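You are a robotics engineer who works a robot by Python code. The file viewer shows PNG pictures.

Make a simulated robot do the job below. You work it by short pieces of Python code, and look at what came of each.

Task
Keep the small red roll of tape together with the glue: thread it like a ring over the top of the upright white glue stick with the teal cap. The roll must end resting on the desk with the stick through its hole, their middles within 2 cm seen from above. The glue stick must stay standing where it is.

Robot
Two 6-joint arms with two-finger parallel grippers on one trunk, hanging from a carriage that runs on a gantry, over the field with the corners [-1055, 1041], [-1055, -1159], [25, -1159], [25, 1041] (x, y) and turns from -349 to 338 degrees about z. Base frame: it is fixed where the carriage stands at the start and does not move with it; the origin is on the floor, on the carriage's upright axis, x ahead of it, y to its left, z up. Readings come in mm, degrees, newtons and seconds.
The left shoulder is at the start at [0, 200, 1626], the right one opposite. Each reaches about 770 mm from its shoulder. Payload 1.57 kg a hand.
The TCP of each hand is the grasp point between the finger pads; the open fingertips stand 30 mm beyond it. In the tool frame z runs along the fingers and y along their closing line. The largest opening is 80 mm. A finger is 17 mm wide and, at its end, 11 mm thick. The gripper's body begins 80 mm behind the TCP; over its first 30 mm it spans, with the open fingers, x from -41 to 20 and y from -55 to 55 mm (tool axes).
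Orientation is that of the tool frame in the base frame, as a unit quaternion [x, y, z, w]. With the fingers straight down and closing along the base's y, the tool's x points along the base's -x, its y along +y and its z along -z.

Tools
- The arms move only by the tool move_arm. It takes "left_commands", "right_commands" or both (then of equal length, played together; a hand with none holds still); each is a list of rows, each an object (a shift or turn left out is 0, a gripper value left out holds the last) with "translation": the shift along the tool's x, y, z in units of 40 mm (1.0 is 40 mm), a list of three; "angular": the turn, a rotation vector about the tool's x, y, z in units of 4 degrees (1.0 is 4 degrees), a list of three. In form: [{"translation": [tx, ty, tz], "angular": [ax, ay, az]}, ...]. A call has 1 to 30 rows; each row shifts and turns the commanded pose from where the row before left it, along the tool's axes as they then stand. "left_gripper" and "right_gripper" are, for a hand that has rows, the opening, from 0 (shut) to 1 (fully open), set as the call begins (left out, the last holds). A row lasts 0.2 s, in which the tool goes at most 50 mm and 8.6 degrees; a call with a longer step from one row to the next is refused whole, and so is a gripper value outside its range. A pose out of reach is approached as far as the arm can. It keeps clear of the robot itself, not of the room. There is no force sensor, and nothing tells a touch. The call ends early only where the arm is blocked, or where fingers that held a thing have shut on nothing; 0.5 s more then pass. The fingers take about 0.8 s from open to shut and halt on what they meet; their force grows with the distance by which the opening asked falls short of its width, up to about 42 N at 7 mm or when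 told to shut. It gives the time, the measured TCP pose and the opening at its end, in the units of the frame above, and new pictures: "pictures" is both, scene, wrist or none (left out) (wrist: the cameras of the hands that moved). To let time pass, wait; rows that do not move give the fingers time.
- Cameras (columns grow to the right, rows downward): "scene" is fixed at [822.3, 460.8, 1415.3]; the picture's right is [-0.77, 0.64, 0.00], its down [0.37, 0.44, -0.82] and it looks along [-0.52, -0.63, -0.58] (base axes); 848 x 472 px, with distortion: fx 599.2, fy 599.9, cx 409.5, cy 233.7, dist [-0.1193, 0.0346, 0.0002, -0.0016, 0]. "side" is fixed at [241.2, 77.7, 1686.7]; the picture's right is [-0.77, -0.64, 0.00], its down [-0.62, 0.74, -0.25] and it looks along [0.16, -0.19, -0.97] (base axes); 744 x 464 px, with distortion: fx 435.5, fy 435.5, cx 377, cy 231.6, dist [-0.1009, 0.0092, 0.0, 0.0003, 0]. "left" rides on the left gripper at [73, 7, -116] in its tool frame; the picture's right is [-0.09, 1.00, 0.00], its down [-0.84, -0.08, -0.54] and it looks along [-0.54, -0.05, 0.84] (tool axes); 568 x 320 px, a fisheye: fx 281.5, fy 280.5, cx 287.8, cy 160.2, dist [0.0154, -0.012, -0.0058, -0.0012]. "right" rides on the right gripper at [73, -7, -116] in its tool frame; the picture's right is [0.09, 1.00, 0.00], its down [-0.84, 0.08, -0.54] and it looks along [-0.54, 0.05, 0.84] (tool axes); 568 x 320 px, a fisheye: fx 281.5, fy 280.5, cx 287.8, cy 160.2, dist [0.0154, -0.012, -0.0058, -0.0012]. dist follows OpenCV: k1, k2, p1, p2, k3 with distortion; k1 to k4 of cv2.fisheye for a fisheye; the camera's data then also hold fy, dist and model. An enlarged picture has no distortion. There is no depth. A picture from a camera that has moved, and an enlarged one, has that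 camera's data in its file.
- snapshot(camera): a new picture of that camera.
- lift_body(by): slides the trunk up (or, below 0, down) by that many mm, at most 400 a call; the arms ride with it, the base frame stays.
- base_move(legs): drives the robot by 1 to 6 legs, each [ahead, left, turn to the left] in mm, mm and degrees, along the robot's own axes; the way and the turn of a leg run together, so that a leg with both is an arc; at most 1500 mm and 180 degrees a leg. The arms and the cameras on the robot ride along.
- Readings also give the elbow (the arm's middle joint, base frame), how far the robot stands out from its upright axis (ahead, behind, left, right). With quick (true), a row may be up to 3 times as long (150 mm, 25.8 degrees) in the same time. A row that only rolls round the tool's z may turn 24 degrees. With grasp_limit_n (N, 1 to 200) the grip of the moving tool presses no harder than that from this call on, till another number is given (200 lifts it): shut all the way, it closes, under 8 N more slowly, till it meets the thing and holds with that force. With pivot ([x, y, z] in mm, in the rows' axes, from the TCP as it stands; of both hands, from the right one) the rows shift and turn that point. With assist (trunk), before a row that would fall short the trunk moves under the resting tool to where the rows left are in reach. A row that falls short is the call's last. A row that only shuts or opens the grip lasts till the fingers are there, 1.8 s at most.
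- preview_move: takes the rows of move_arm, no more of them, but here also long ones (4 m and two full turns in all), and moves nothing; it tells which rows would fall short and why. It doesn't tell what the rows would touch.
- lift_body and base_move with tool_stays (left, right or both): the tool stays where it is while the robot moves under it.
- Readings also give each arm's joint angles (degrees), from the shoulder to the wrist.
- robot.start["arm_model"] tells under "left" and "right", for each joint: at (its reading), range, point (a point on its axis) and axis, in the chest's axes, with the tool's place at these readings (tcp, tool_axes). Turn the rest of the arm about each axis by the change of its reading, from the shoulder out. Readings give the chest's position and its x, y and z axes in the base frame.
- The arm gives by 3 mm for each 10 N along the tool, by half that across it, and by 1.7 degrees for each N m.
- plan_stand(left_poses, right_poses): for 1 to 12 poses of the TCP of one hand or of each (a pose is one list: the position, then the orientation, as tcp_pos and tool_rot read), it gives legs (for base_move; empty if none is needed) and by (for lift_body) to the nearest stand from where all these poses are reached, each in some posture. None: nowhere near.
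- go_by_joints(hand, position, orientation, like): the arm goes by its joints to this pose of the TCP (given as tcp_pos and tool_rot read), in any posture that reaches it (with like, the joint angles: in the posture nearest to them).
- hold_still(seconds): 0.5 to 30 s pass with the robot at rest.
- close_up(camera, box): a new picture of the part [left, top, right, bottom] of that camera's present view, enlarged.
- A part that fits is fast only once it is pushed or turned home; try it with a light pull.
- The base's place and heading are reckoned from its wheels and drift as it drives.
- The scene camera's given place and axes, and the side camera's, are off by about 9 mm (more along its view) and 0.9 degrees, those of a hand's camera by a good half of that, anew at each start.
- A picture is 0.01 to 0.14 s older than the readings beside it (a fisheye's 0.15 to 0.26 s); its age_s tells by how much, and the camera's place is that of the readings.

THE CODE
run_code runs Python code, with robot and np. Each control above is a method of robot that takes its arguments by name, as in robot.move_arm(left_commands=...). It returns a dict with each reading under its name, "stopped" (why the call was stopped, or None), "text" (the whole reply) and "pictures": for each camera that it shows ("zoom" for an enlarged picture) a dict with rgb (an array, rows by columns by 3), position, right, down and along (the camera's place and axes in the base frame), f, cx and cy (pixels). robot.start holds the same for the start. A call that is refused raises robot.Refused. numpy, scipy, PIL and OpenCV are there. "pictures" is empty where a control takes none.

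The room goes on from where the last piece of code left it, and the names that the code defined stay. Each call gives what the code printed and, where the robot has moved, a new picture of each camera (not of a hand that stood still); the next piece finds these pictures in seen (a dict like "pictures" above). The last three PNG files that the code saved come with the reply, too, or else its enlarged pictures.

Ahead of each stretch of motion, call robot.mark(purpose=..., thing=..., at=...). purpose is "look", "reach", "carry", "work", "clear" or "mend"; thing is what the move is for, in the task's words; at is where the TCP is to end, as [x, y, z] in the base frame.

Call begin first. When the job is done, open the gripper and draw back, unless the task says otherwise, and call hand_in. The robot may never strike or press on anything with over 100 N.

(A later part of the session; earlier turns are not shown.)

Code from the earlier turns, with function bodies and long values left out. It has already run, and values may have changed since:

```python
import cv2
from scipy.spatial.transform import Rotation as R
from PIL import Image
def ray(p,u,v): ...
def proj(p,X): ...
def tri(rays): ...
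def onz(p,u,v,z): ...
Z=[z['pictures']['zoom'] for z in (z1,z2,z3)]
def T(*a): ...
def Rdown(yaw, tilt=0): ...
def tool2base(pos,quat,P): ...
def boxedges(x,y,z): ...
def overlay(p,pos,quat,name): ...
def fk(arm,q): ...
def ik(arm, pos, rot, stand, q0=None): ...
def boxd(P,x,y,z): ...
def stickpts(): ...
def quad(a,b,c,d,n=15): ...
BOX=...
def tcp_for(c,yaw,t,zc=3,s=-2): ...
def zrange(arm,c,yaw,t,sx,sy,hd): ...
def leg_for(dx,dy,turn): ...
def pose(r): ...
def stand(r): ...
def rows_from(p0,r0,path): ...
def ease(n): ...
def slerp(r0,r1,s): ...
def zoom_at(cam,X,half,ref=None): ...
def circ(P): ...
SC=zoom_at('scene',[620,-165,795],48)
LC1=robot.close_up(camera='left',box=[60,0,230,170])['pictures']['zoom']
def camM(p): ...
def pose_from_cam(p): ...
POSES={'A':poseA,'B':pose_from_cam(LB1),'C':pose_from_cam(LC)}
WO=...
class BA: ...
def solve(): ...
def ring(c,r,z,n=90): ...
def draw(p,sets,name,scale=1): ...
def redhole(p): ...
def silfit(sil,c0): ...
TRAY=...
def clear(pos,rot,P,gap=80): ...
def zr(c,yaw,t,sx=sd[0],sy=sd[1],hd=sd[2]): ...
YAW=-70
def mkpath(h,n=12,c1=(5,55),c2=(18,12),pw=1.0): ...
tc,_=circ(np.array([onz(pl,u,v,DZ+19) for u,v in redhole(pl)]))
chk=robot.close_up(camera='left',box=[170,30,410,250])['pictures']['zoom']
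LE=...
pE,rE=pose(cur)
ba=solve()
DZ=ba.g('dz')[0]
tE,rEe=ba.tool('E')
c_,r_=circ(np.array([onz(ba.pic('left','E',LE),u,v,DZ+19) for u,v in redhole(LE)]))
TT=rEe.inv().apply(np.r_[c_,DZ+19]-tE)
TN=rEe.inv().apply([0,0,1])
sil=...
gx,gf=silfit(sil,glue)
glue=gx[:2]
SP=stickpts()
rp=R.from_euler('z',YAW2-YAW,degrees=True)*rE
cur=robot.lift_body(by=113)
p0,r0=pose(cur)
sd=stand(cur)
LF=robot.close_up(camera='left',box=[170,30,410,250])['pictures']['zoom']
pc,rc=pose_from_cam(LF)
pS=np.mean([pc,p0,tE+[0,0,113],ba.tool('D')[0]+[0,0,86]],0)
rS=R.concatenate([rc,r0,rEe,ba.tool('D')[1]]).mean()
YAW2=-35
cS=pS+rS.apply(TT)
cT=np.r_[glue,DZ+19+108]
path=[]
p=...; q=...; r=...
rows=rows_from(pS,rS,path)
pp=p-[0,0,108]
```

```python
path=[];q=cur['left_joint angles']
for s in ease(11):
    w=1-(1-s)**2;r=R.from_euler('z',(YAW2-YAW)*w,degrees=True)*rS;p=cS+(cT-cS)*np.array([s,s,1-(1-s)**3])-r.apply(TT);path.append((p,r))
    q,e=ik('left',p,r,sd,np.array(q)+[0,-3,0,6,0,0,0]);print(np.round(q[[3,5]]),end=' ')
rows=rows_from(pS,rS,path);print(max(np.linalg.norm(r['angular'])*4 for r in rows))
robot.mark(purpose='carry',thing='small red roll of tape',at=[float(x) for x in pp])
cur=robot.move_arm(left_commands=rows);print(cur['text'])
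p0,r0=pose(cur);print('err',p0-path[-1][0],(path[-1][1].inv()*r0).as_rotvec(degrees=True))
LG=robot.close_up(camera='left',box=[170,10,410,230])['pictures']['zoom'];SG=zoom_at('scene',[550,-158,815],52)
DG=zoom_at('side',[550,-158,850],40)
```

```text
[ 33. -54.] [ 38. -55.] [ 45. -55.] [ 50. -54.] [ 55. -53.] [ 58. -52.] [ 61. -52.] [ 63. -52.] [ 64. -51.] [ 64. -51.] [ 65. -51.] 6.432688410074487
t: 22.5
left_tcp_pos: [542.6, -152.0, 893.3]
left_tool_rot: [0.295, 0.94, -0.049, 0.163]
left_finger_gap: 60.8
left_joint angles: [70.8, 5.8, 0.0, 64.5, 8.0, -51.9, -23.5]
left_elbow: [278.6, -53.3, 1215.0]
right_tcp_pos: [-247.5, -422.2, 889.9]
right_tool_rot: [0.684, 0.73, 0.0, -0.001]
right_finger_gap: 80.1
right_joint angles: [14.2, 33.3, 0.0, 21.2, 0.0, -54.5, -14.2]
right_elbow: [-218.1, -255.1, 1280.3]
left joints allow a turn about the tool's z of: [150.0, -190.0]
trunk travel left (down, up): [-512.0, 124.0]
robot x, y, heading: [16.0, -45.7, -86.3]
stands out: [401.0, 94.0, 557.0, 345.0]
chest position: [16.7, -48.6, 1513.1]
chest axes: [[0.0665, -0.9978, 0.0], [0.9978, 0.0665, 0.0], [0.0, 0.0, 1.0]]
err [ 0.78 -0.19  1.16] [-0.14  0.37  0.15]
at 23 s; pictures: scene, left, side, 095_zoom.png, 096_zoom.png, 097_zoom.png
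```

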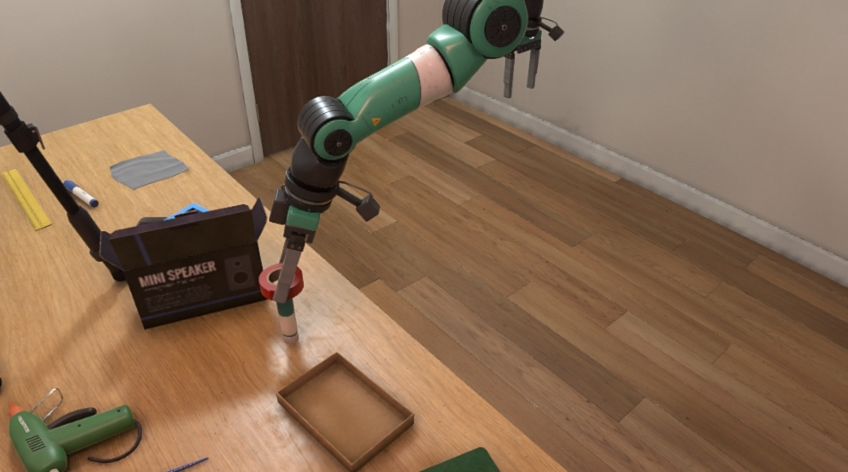

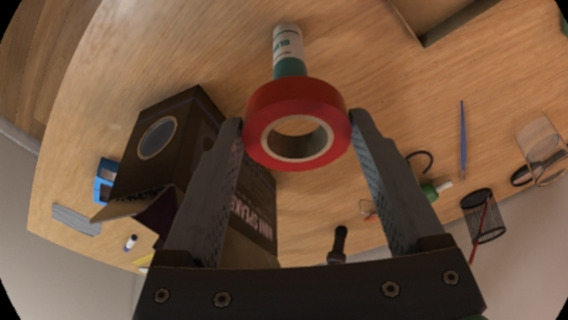

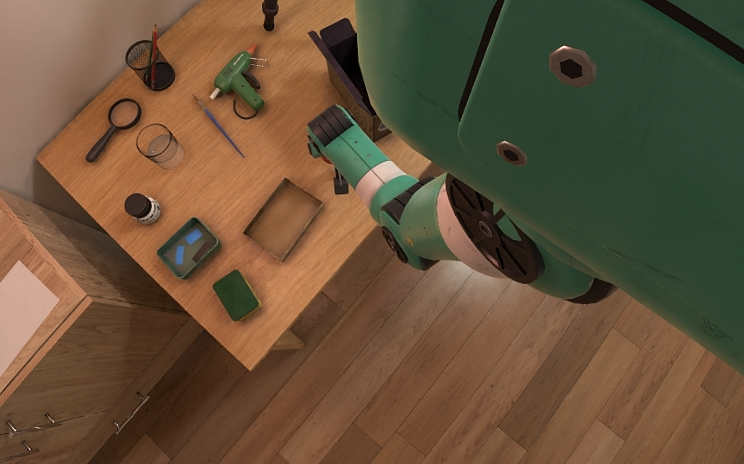

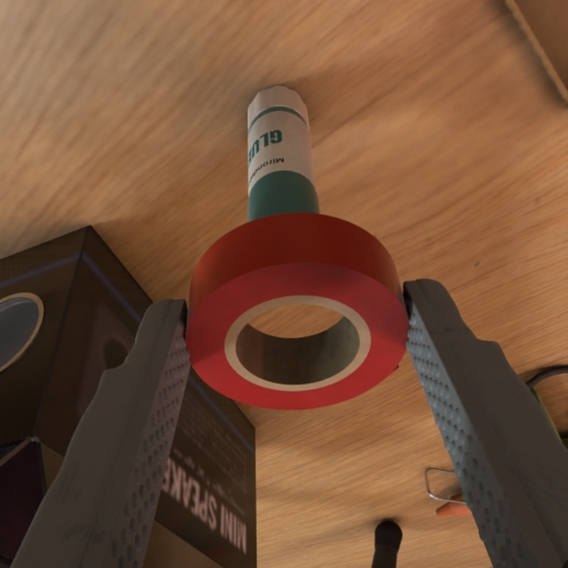

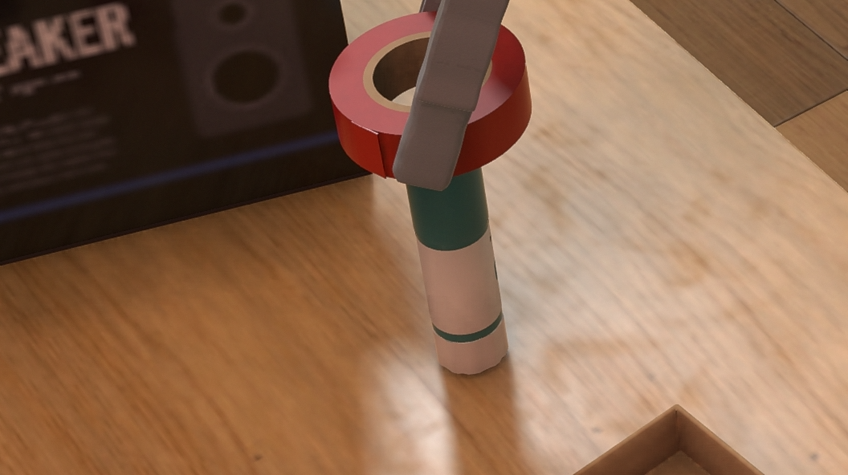

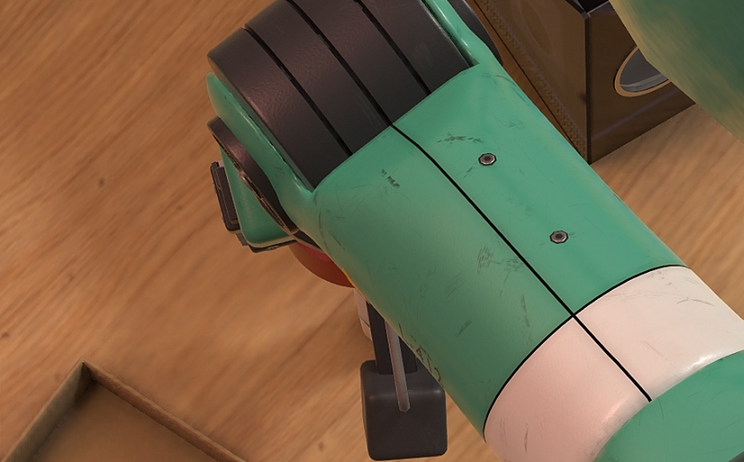

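```python
pc,rc=pose_from_cam(LG);POSES['G']=((pc+p0)/2,slerp(rc,r0,.5))
WO['d_box'].append(('left','G',LG,91,225));WO['d_box2'].append(('left','G',LG,256,428))
ba=solve();print([(n,r) for n,r in zip(ba.names,ba.last) if np.abs(r).max()>1.7],ba.g('poseG'),ba.g('dz'));DZ=ba.g('dz')[0]
tG,rG=ba.tool('G');cG=tG+rG.apply(TT);print('tape top centre',cG,'normal',rG.apply(TN))
pl=ba.pic('left','G',LG);ps=ba.pic('scene',0,SG)
print('stick',silfit([(pl,[(249,190),(248,215),(315,184),(319,210)]),(ps,[(407,190),(415,235),(483,175),(489,225)])],glue))
print('tape',silfit([(pl,[(191,288),(401,282)]),(ps,[(330,92),(335,125),(526,70),(531,105)])],glue))
print('tape rim',circ(np.array([onz(pl,u,v,cG[2]) for u,v in redhole(LG)])))
sets=[(ring(glue,30.8,cG[2]),(0,255,0)),(ring(glue,12.2,cG[2],40),(255,255,0)),(ring(glue,12,DZ,30),(255,255,0))]
draw(pl,sets,'o1.png',1.5);draw(ps,sets,'o2.png')
```

```text
[(('d_box2', 'scene', 0), array([0.24, 1.76]))] [ 0.12 -0.16  0.21 -0.06 -0.06 -0.03] [748.46]
tape top centre [ 550.93 -157.21  875.96] normal [ 0. -0.  1.]
stick (array([ 550.21, -158.44,   12.18]), array([-0.36,  0.03, -0.28, -0.04,  0.16,  0.14,  0.45, -0.09]))
tape (array([ 550.77, -156.61,   30.81]), array([-0.06, -0.06, -0.19,  0.23,  0.  ,  0.08]))
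tape rim (array([ 550.67, -157.16]), np.float64(20.407655309881083))
at 23 s; pictures: o1.png, o2.png
```

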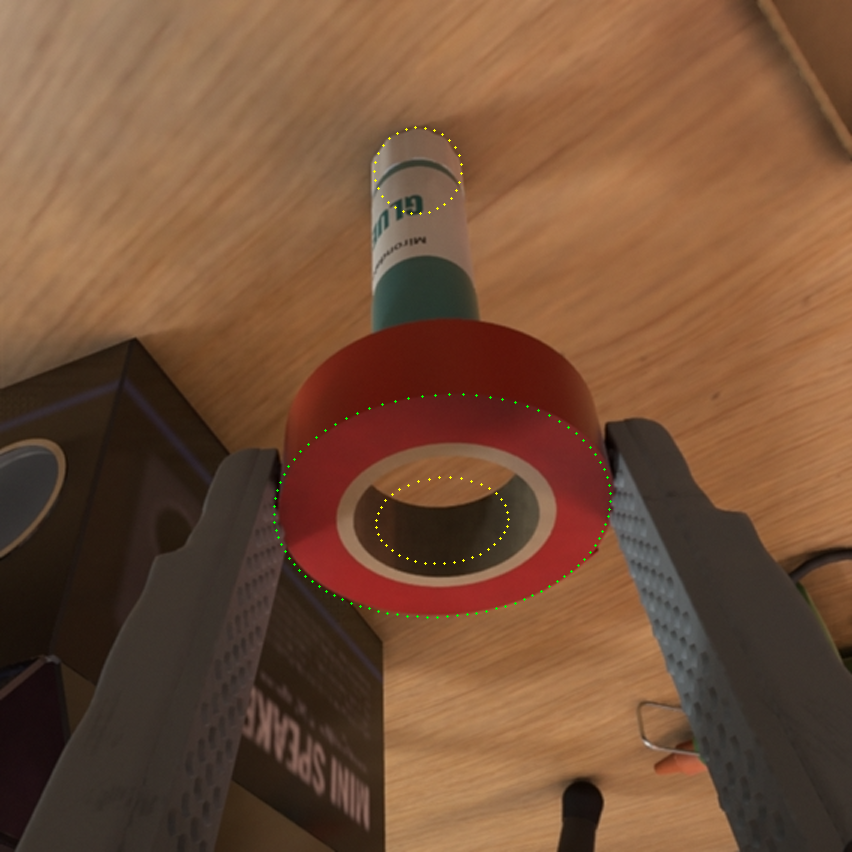

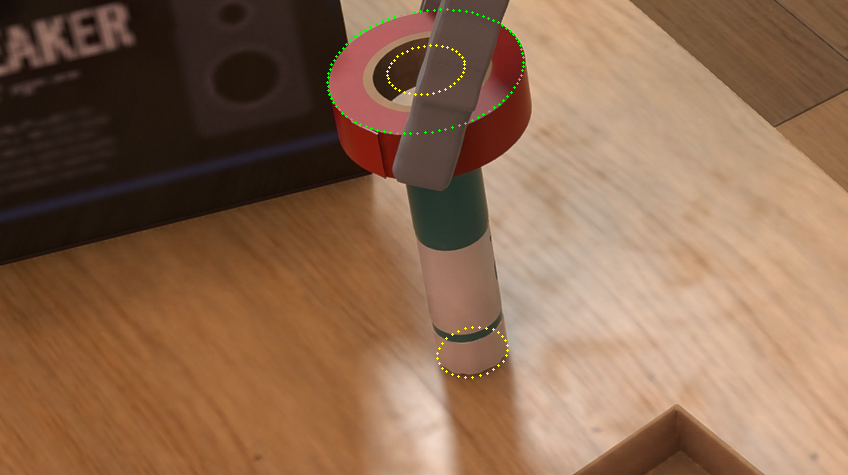

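```python
robot.mark(purpose='carry',thing='small red roll of tape',at=[float(x) for x in p0-[0,0,108.3]])
cur=robot.lift_body(by=-108.3);p0,r0=pose(cur);sd=stand(cur);print(p0,sd,cur['left_finger_gap'],cur['stopped'])
LH=robot.close_up(camera='left',box=[170,30,410,270])['pictures']['zoom'];SH=zoom_at('scene',[550,-158,800],52)
ps=ba.pic('scene',0,SH)
draw(ps,[(ring(cG,30.8,DZ+19),(0,255,0)),(ring(cG,30.8,DZ),(255,255,0))],'o2.png');Image.fromarray(LH['rgb']).save('o1.png')
```

```text
[ 540.9 -150.9  785.7] (18.1, -49.5, np.float64(-86.18706852779111), 1404.3) 60.8 None
at 24 s; pictures: scene, right, left, side, o2.png, o1.png
```

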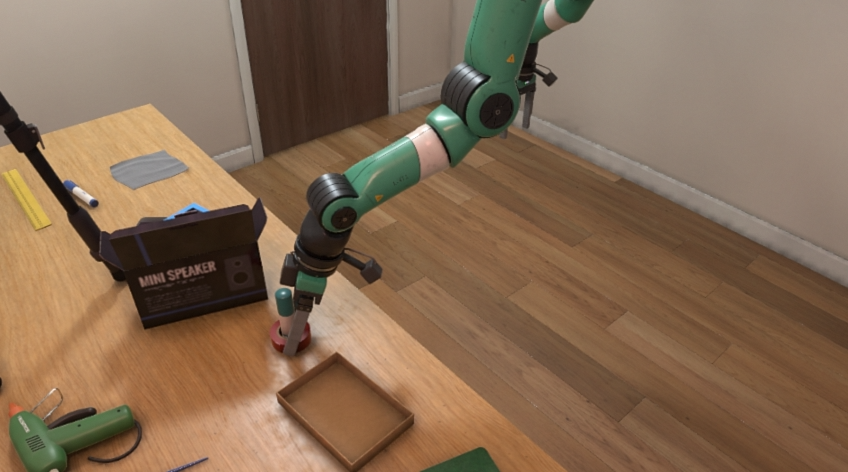

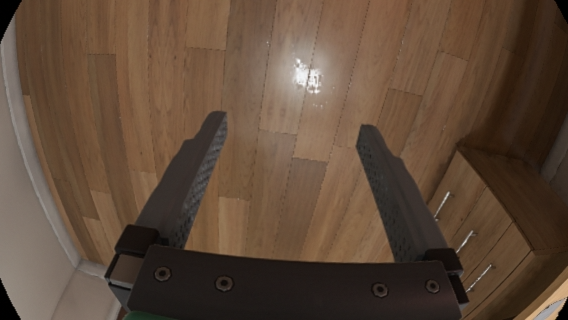

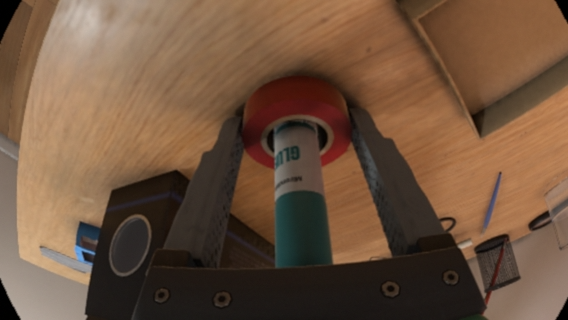

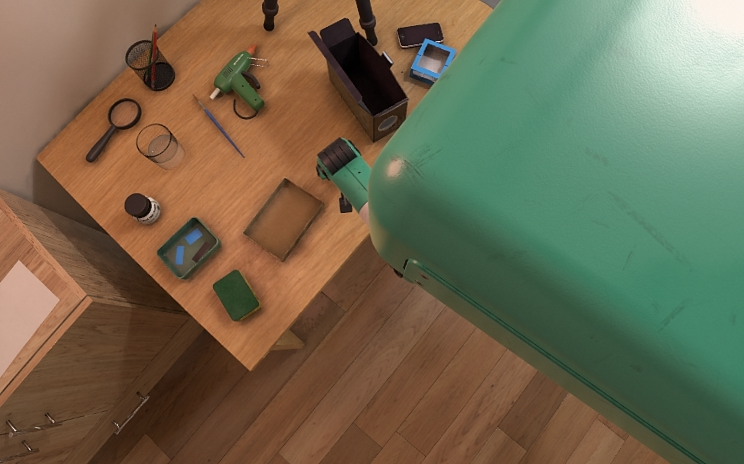

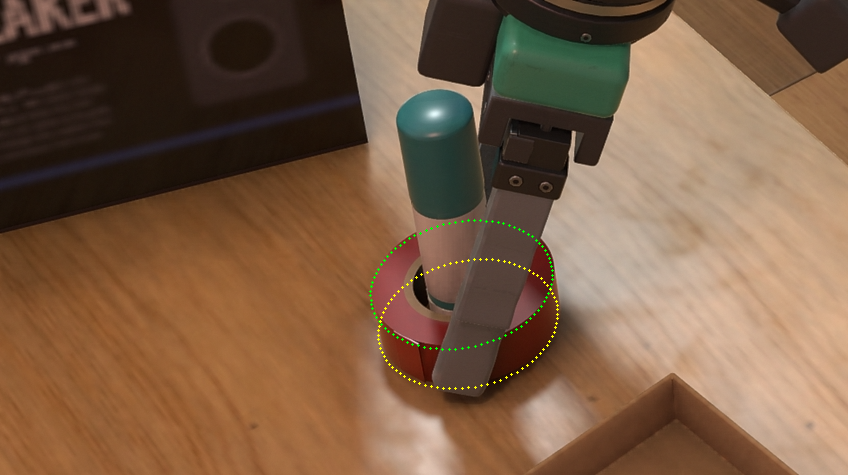

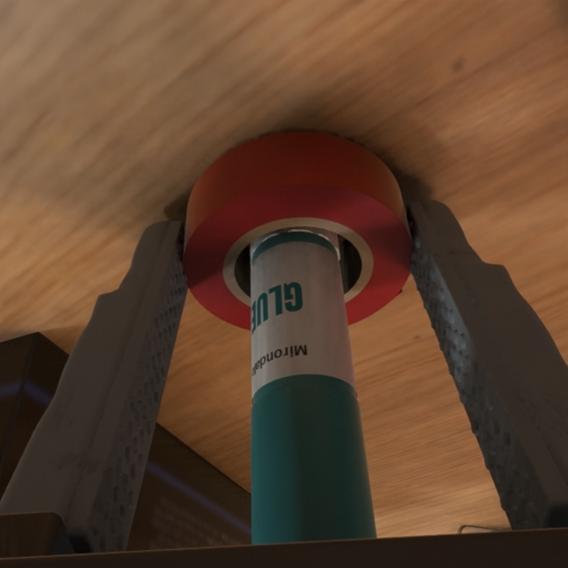

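```python
print([[min(clear(p0+[0,0,h],r0,P,80).values()) for h in range(0,161,20)] for P in (BOX,SP,TRAY)])
robot.mark(purpose='clear',thing='small red roll of tape',at=[float(x) for x in p0+[0,0,160]])
cur=robot.move_arm(left_commands=[{}],left_gripper=1.0);print(cur['left_finger_gap'],cur['left_tcp_pos'],cur['stopped'])
if cur['left_finger_gap']>74:
    cur=robot.lift_body(by=160);print(cur['left_tcp_pos'],cur['stopped'])
SI=robot.close_up(camera='scene',box=[185,275,325,395])['pictures']['zoom']
LI=robot.close_up(camera='left',box=[215,0,365,130])['pictures']['zoom']
```

```text
[[56, 55, 55, 54, 51, 51, 46, 41, 37], [24, 27, 27, 27, 27, 30, 41, 57, 75], [32, 41, 48, 60, 76, 94, 112, 131, 150]]
79.6 [542.4, -151.4, 784.7] None
[543.0, -152.3, 944.3] None
at 28 s; pictures: scene, right, left, side, 105_zoom.png, 106_zoom.png
```

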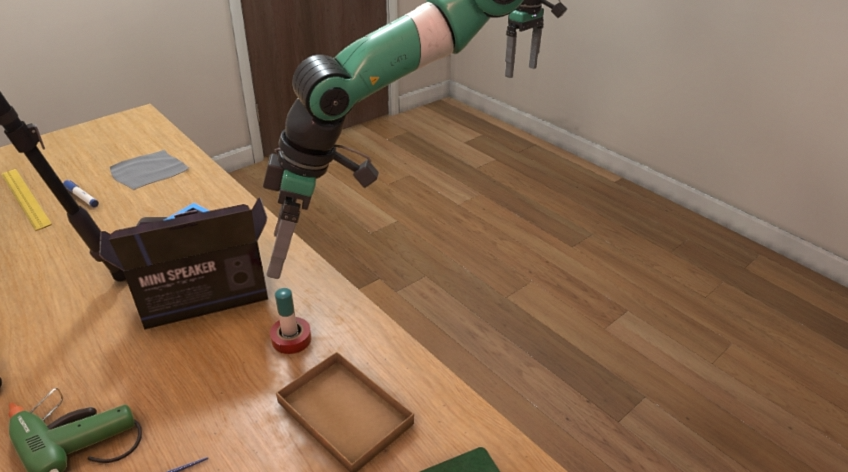

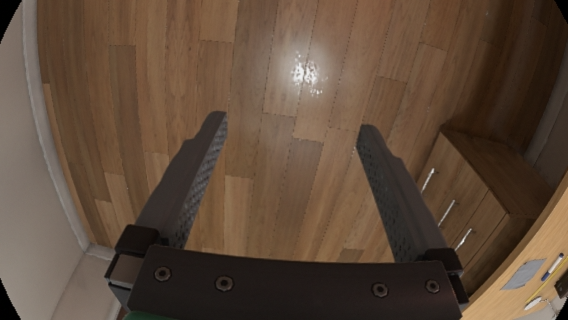

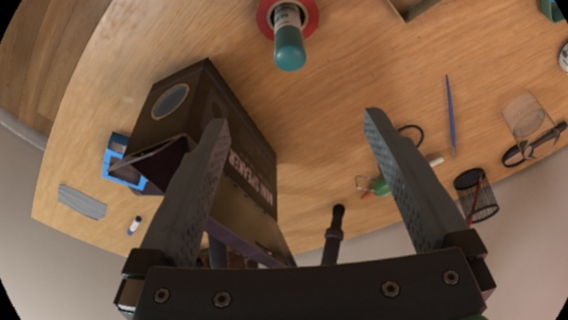

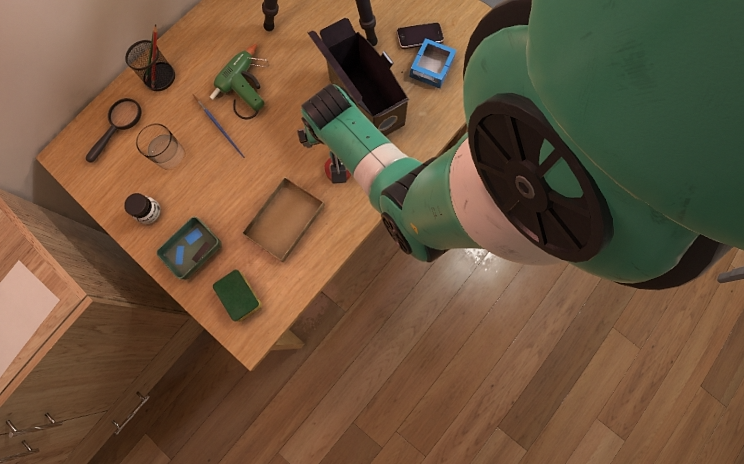

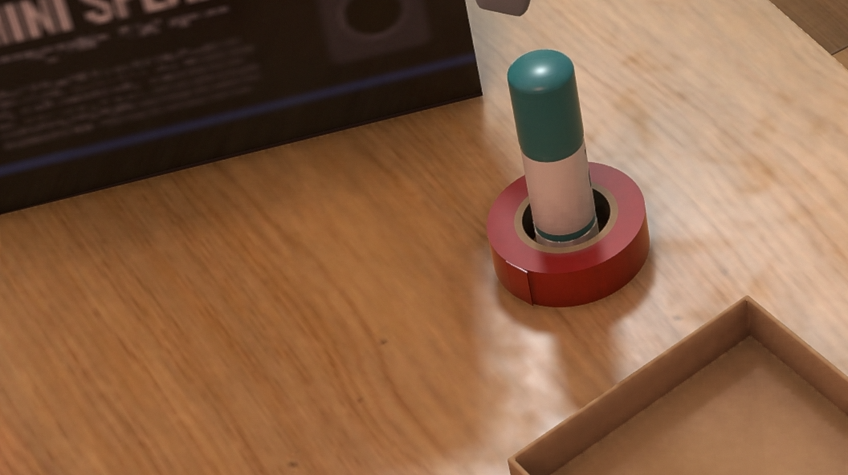

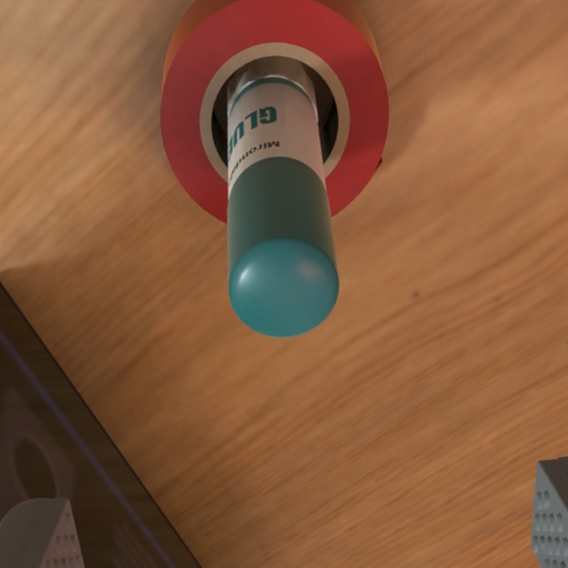

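Request:
hand_in()

```text
Handed in.
```

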